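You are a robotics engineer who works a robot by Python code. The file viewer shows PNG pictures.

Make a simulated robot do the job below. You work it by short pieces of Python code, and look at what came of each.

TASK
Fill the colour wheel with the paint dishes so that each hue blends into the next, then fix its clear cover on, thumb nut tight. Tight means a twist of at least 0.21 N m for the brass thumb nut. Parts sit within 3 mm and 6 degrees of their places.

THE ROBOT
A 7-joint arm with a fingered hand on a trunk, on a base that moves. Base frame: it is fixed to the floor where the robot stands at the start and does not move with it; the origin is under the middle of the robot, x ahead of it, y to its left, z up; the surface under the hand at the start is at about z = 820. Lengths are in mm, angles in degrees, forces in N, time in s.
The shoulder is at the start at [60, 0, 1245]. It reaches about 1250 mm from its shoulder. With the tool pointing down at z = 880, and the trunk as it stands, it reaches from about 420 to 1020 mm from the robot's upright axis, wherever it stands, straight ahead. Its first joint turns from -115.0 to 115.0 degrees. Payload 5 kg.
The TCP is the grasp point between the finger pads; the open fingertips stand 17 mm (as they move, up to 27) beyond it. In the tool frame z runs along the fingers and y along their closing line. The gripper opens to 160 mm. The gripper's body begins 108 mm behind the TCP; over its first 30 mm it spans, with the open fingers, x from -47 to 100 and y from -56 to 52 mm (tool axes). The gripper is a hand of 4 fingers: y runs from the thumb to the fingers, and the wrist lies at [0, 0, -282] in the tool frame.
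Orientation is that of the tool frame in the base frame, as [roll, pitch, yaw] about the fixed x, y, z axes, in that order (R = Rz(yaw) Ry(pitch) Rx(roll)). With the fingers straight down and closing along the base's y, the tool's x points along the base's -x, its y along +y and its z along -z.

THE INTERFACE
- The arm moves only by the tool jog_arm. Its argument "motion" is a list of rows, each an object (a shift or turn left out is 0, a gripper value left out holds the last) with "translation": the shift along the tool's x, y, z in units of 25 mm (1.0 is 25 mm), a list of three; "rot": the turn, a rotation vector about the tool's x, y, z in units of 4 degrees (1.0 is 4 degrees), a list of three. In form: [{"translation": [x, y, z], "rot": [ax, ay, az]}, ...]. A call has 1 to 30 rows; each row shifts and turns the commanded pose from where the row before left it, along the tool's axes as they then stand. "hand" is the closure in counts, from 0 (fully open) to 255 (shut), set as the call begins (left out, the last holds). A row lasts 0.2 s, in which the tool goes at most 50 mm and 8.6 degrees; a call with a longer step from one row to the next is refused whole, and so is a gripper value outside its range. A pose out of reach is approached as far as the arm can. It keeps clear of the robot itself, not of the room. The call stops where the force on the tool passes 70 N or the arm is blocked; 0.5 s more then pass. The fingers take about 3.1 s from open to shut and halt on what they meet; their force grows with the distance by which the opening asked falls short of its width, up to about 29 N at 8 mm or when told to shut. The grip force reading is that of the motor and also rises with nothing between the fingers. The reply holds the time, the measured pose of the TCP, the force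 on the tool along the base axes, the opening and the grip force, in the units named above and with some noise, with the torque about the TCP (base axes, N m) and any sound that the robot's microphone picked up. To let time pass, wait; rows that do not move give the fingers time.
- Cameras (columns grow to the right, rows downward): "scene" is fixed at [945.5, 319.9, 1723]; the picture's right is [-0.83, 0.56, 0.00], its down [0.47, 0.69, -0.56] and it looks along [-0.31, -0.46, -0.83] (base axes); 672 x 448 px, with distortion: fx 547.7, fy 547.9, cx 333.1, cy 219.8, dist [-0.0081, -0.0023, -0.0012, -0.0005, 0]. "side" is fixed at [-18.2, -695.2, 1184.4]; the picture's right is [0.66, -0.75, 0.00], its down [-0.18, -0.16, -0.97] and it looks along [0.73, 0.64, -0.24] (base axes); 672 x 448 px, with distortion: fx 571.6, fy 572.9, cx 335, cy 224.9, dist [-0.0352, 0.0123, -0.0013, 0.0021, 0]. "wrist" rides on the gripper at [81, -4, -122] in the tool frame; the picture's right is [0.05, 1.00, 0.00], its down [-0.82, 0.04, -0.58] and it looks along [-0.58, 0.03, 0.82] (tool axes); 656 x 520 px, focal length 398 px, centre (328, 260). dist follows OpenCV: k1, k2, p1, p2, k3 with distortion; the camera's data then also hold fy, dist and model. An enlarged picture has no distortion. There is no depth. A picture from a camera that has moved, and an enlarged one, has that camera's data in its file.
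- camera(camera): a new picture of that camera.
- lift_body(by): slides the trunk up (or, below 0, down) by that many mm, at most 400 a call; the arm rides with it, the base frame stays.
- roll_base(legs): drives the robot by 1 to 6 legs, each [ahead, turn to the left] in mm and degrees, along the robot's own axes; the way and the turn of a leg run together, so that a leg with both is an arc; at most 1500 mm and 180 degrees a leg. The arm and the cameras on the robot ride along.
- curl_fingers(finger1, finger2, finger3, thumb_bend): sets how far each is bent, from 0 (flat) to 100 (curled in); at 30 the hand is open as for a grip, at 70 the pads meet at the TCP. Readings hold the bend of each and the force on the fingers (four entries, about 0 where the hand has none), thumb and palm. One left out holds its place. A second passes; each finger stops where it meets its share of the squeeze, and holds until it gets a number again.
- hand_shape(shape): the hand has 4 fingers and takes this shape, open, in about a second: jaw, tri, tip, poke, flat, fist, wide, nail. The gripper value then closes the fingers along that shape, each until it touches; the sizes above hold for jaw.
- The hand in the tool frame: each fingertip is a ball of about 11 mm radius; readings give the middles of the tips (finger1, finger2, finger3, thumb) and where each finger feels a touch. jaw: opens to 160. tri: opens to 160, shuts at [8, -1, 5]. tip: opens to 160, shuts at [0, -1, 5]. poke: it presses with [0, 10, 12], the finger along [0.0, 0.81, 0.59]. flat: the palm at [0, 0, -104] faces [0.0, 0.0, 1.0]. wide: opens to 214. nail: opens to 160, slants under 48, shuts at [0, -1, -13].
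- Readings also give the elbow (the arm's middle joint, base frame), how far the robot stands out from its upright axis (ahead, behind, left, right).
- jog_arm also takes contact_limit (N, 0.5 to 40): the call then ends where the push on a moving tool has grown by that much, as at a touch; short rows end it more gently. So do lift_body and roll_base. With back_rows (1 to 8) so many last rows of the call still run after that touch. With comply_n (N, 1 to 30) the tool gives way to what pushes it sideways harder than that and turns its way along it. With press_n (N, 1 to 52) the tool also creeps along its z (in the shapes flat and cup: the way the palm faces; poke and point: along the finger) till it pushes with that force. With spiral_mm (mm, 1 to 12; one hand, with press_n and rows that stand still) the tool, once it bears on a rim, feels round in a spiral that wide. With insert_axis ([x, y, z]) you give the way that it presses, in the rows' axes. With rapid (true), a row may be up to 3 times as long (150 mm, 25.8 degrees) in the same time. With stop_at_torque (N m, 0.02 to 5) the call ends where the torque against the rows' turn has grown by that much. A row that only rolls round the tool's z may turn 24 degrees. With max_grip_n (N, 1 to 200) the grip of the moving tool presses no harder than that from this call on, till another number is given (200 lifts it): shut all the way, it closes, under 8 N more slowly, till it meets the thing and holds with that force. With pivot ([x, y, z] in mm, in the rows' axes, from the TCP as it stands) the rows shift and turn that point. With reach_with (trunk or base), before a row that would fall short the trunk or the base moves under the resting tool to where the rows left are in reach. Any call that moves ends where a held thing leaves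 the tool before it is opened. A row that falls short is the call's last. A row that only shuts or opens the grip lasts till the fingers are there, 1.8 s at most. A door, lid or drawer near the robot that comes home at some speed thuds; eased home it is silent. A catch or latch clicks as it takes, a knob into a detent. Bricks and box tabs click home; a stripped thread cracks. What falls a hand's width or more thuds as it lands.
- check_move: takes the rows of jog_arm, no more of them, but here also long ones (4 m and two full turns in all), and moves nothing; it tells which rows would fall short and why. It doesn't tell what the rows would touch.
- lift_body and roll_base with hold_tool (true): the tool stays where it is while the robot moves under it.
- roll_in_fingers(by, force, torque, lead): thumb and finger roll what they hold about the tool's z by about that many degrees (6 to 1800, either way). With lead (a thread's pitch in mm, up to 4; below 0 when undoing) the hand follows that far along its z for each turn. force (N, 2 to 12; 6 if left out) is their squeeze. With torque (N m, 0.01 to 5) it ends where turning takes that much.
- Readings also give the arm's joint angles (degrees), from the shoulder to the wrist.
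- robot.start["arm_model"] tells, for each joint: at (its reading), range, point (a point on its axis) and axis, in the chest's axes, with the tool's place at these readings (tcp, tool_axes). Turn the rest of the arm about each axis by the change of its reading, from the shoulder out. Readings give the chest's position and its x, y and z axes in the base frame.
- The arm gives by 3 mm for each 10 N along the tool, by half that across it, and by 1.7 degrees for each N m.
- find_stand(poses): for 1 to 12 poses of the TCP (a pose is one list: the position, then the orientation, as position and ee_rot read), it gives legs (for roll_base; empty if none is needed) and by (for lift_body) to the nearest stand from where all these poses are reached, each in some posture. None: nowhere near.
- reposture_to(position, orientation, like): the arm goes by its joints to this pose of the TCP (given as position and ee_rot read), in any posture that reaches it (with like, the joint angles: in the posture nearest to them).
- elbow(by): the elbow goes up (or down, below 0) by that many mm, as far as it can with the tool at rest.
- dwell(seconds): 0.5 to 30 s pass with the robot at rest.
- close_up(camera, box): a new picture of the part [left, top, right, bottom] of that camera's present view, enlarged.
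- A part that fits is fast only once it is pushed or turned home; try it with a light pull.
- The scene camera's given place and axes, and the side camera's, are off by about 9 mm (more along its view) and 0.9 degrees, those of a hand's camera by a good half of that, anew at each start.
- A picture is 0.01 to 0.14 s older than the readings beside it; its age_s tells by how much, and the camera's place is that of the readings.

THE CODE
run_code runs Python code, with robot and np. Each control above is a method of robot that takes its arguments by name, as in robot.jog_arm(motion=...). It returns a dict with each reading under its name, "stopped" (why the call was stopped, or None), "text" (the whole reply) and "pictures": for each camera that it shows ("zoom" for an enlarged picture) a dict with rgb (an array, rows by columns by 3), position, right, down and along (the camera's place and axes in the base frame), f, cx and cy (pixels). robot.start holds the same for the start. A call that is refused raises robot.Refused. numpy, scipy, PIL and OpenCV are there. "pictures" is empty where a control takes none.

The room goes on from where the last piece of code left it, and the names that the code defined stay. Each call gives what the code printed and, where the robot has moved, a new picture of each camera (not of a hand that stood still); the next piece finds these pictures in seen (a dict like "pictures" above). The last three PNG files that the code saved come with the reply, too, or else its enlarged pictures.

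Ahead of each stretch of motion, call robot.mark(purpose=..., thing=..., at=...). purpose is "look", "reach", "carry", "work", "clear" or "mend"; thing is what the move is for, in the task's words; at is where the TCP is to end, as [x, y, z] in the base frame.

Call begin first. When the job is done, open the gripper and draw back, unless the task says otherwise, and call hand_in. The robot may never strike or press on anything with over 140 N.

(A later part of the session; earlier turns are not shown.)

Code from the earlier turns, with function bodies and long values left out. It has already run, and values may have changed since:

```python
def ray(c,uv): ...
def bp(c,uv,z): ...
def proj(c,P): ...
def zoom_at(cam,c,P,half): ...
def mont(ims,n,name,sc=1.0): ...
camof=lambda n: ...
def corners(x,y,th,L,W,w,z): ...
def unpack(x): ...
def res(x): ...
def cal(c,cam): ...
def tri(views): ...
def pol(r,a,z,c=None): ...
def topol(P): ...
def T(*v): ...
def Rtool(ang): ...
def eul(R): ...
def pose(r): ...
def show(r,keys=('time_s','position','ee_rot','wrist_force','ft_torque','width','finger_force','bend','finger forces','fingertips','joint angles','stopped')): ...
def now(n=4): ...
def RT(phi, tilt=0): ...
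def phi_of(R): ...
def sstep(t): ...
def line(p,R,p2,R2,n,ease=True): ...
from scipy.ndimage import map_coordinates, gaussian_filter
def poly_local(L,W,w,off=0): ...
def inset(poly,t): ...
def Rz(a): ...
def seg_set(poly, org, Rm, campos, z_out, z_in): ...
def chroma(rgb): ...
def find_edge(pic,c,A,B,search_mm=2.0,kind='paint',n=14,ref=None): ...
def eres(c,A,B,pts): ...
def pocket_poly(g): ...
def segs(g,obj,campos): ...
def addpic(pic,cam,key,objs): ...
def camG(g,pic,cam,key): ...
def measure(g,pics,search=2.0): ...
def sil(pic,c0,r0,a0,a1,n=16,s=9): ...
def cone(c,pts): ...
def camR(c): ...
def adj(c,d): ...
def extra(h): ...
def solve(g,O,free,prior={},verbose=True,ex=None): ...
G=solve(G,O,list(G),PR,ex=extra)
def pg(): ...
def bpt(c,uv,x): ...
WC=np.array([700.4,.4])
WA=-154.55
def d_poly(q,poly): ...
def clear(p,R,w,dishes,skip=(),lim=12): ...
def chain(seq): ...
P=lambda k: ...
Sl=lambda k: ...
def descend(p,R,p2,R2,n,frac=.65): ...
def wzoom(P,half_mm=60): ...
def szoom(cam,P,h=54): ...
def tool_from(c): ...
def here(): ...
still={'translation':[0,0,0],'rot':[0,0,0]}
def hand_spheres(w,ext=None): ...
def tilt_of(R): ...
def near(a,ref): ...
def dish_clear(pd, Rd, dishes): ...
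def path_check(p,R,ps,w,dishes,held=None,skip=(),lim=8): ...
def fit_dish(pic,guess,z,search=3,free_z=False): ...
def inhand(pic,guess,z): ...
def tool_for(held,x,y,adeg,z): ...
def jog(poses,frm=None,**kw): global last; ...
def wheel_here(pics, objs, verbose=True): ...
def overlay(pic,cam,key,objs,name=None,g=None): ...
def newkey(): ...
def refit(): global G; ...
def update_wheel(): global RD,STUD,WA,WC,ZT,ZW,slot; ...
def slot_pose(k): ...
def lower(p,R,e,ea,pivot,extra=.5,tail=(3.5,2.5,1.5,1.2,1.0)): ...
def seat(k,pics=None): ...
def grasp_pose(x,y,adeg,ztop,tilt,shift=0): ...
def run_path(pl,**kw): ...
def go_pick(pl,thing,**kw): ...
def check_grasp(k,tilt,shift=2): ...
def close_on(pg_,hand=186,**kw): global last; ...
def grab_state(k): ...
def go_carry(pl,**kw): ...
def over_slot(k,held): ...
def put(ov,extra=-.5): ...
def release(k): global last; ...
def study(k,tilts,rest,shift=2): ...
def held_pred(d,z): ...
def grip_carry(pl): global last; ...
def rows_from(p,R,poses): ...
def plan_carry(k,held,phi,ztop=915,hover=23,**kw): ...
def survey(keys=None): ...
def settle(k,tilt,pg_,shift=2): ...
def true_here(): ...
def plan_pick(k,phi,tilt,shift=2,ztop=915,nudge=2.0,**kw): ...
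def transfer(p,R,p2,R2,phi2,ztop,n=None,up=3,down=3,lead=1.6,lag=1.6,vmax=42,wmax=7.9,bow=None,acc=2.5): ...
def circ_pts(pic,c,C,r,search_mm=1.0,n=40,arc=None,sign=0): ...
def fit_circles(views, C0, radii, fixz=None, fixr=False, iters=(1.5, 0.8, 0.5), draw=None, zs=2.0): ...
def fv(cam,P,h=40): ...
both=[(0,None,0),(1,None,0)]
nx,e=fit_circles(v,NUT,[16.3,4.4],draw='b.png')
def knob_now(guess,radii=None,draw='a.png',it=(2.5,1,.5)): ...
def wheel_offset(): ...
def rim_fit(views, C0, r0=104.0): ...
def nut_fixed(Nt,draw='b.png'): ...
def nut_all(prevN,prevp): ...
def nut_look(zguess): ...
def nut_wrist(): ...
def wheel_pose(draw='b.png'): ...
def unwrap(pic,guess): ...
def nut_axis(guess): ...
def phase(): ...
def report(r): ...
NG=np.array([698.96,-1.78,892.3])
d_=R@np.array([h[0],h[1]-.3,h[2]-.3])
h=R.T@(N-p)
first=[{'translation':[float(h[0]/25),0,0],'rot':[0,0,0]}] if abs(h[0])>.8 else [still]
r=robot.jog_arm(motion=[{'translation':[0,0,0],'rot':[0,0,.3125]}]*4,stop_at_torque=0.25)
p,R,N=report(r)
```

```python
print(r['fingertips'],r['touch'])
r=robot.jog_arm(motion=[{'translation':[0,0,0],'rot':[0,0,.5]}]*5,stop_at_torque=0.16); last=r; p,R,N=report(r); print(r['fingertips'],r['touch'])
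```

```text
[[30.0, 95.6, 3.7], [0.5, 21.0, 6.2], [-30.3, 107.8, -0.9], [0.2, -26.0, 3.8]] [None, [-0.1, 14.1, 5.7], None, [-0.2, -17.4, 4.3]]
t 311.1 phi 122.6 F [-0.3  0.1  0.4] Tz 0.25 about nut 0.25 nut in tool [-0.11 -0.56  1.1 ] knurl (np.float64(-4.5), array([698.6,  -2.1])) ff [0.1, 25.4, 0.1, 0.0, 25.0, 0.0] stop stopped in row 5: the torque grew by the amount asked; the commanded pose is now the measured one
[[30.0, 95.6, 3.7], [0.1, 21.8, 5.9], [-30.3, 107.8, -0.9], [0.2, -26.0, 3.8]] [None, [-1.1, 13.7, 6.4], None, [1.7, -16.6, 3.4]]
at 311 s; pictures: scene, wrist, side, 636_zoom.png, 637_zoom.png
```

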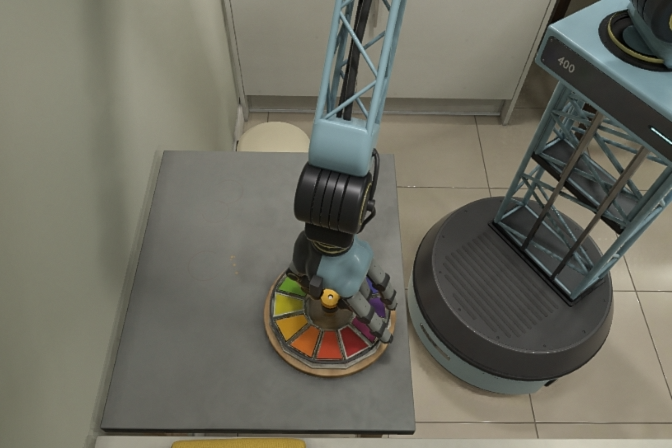

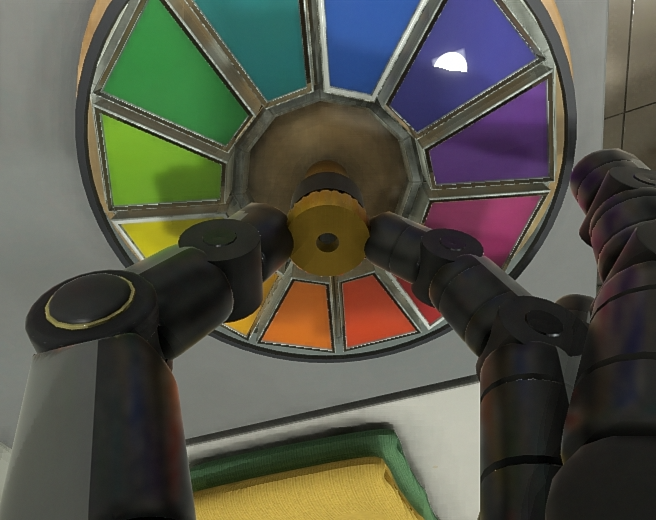

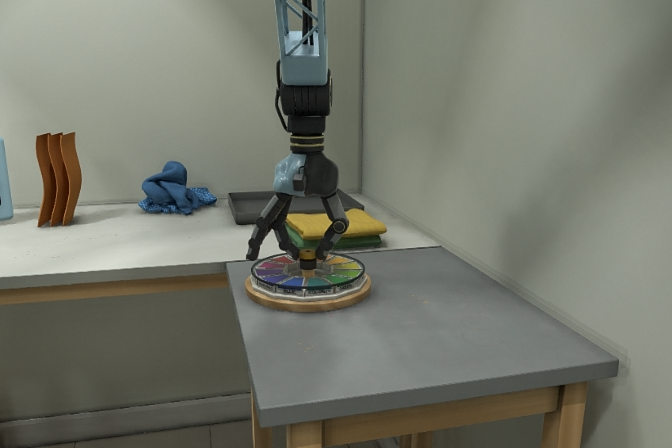

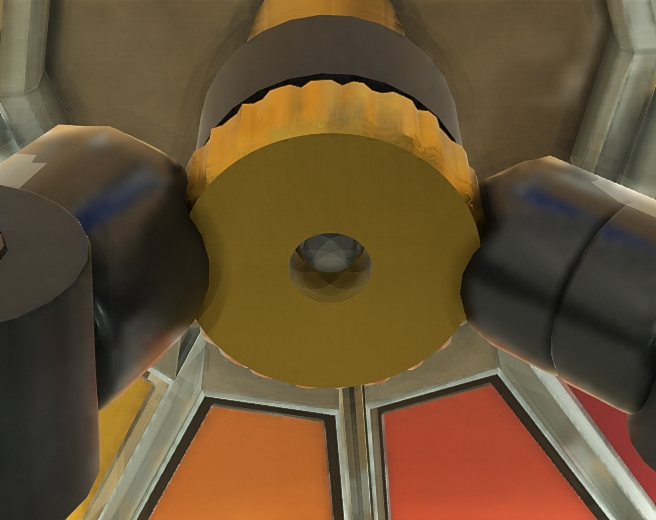

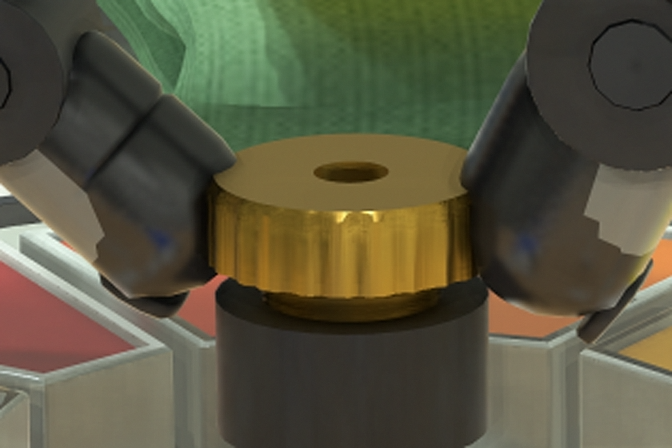

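```python
p,R=here(); tgt=np.array([600.,-130.,1060.]); robot.mark(purpose='clear',thing='brass thumb nut',at=list(tgt))
r=robot.jog_arm(motion=[still]*2,hand=180); last=r; print(r['width'],r['finger forces'],r['ft_torque'])
p,R=here(); ps=[]; n=10
for i in range(1,n+1):
    q=p+(tgt-p)*sstep((i-2.5)/(n-2.5)); q[2]=p[2]+(tgt[2]-p[2])*sstep(i/n); ps.append((q,R))
t=robot.check_move(motion=rows_from(p,R,ps))['text']; print(t)
if r['width']>40 and t.startswith('every'):
    r=jog(ps,(p,R),hand=0)
    x=wheel_pose('b.png'); WC0,WA0=WC.copy(),WA; WC=WC0+x[:2]; WA=WA0+x[2]; survey()
    vs=fv('side',np.r_[WC,882],22); vc=fv('scene',np.r_[WC,882],25)
    nf,e=fit_circles([(*vs,both),(*vc,both)],NG,nx[3:5],fixr=True,iters=(1.5,1,.5),draw='a.png'); print('nut',nf[:2]-WC,nf[2],'knurl',phase())
    mont([szoom('scene',np.r_[WC,850],105)['rgb'],szoom('side',np.r_[WC,855],75)['rgb']],2,'c.png')
```

```text
47.9 [0.0, 0.1, 0.1, 0.0, 0.1, 0.1] [0.02, -0.04, 0.01]
every row is in reach
fingertips at the last pose, as now bent (base frame): [[509.0, -40.0, 1073.0], [582.0, -101.0, 1053.0], [560.0, -9.0, 1073.0], [619.0, -161.0, 1054.0]]
t 315.2 pos [ 599.63 -131.38 1060.66] err [-0.37 -1.38  0.66] roterr [ 0.13 -0.15 -0.04] F [-0.2, 0.1, -0.2] w 160.1 gf 0.2 bend [1.0, 30.0, 2.0, 27.0] ff [0.0, 0.0, 0.0, 0.0, 0.0, 0.0] stop None
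wheel shift x,y,deg,z [-1.2  -1.53 -0.68 -0.07] 86 0.59
B 6 [ 0.14 -0.15] -0.1 [-0.07]
Y 8 [ 0.18 -0.23] -0.0 [0.03]
R 8 [ 0.32 -0.12] -0.0 [0.06]
V_w 8 [0.15 0.18] 0.1 [-0.06]
BV_w 7 [ 0.61 -0.44] -0.1 [-0.13]
RO_w 5 [-0.04 -0.17] 0.3 [-0.07]
YG_w 8 [-0.15  0.13] -0.0 [-0.12]
G_w 7 [ 0.32 -0.55] -0.0 [-0.14]
BG_w 6 [-0.22 -0.39] 0.1 [-0.1]
O_w 7 [0.56 0.37] -0.0 [-0.06]
YO_w 8 [0.75 0.34] -0.0 [-0.09]
RV_w 8 [ 0.65 -0.49] -0.0 [-0.11]
nut [ 0.16 -0.29] 892.3671463660489 knurl (np.float64(-3.8), array([698.96,  -1.75]))
at 315 s; pictures: scene, wrist, side, b.png, a.png, c.png
```

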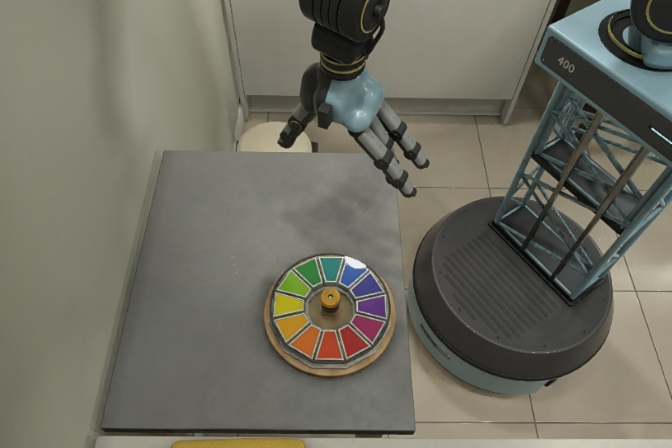

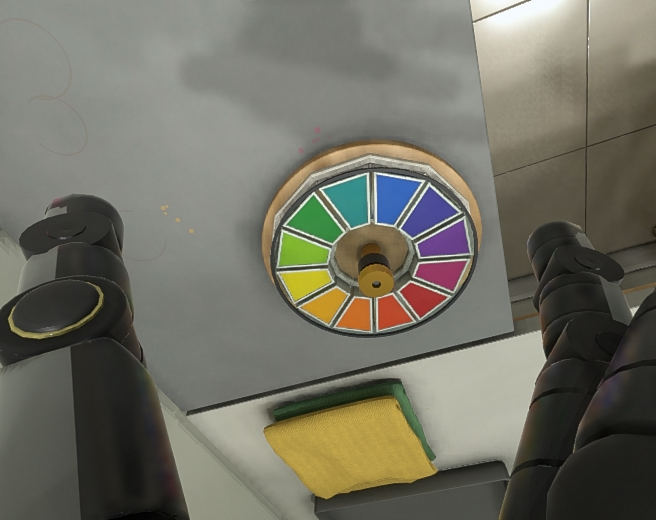

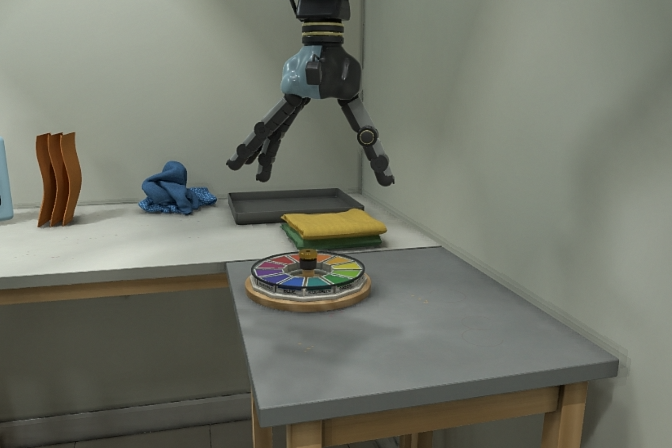

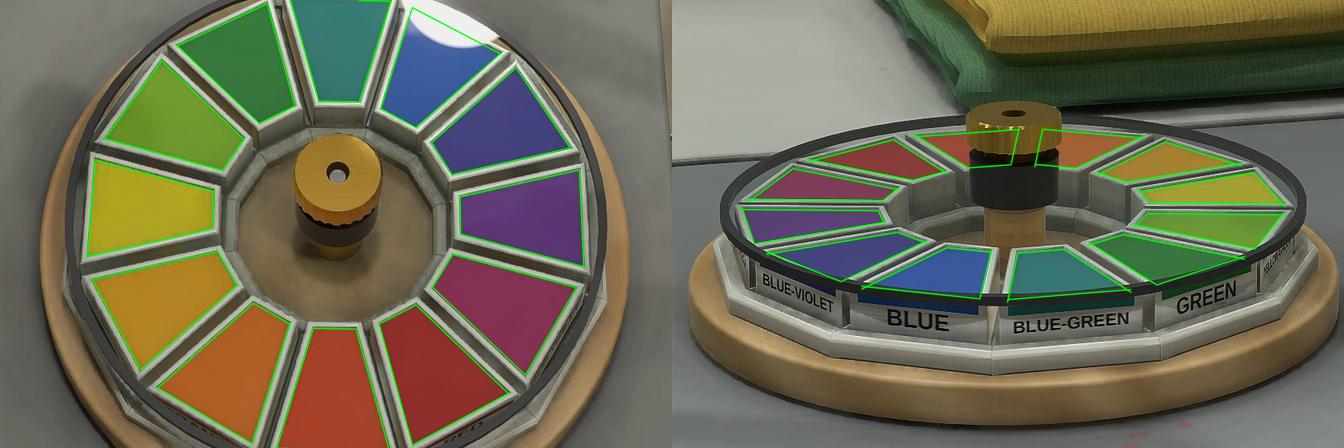

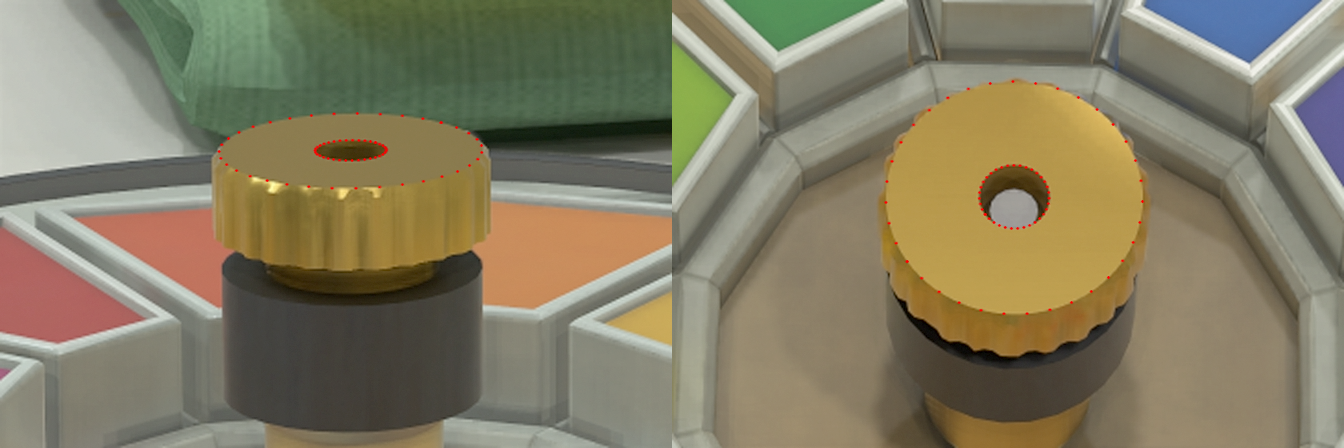

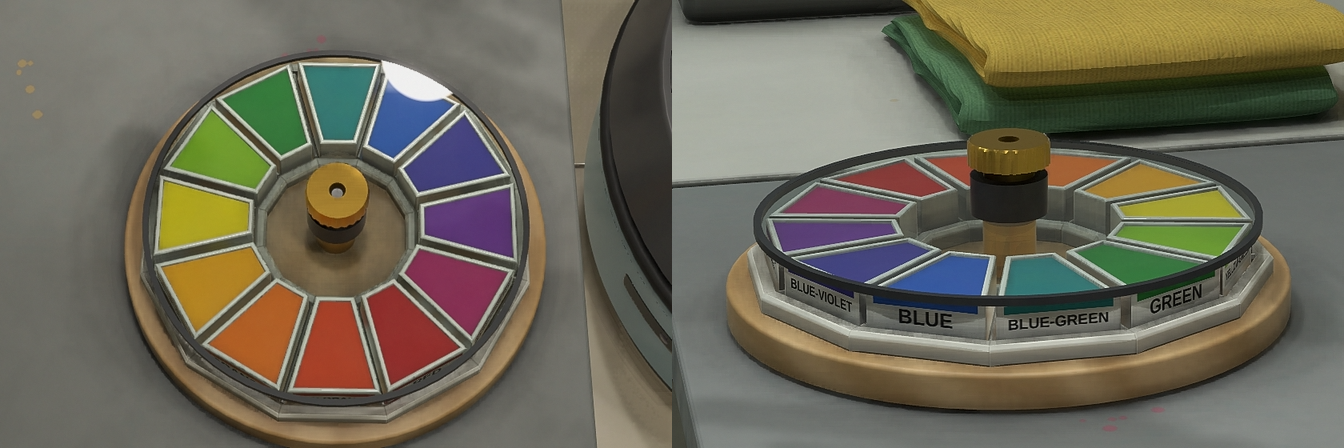

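Request:
hand_in()

```text
Handed in.
```

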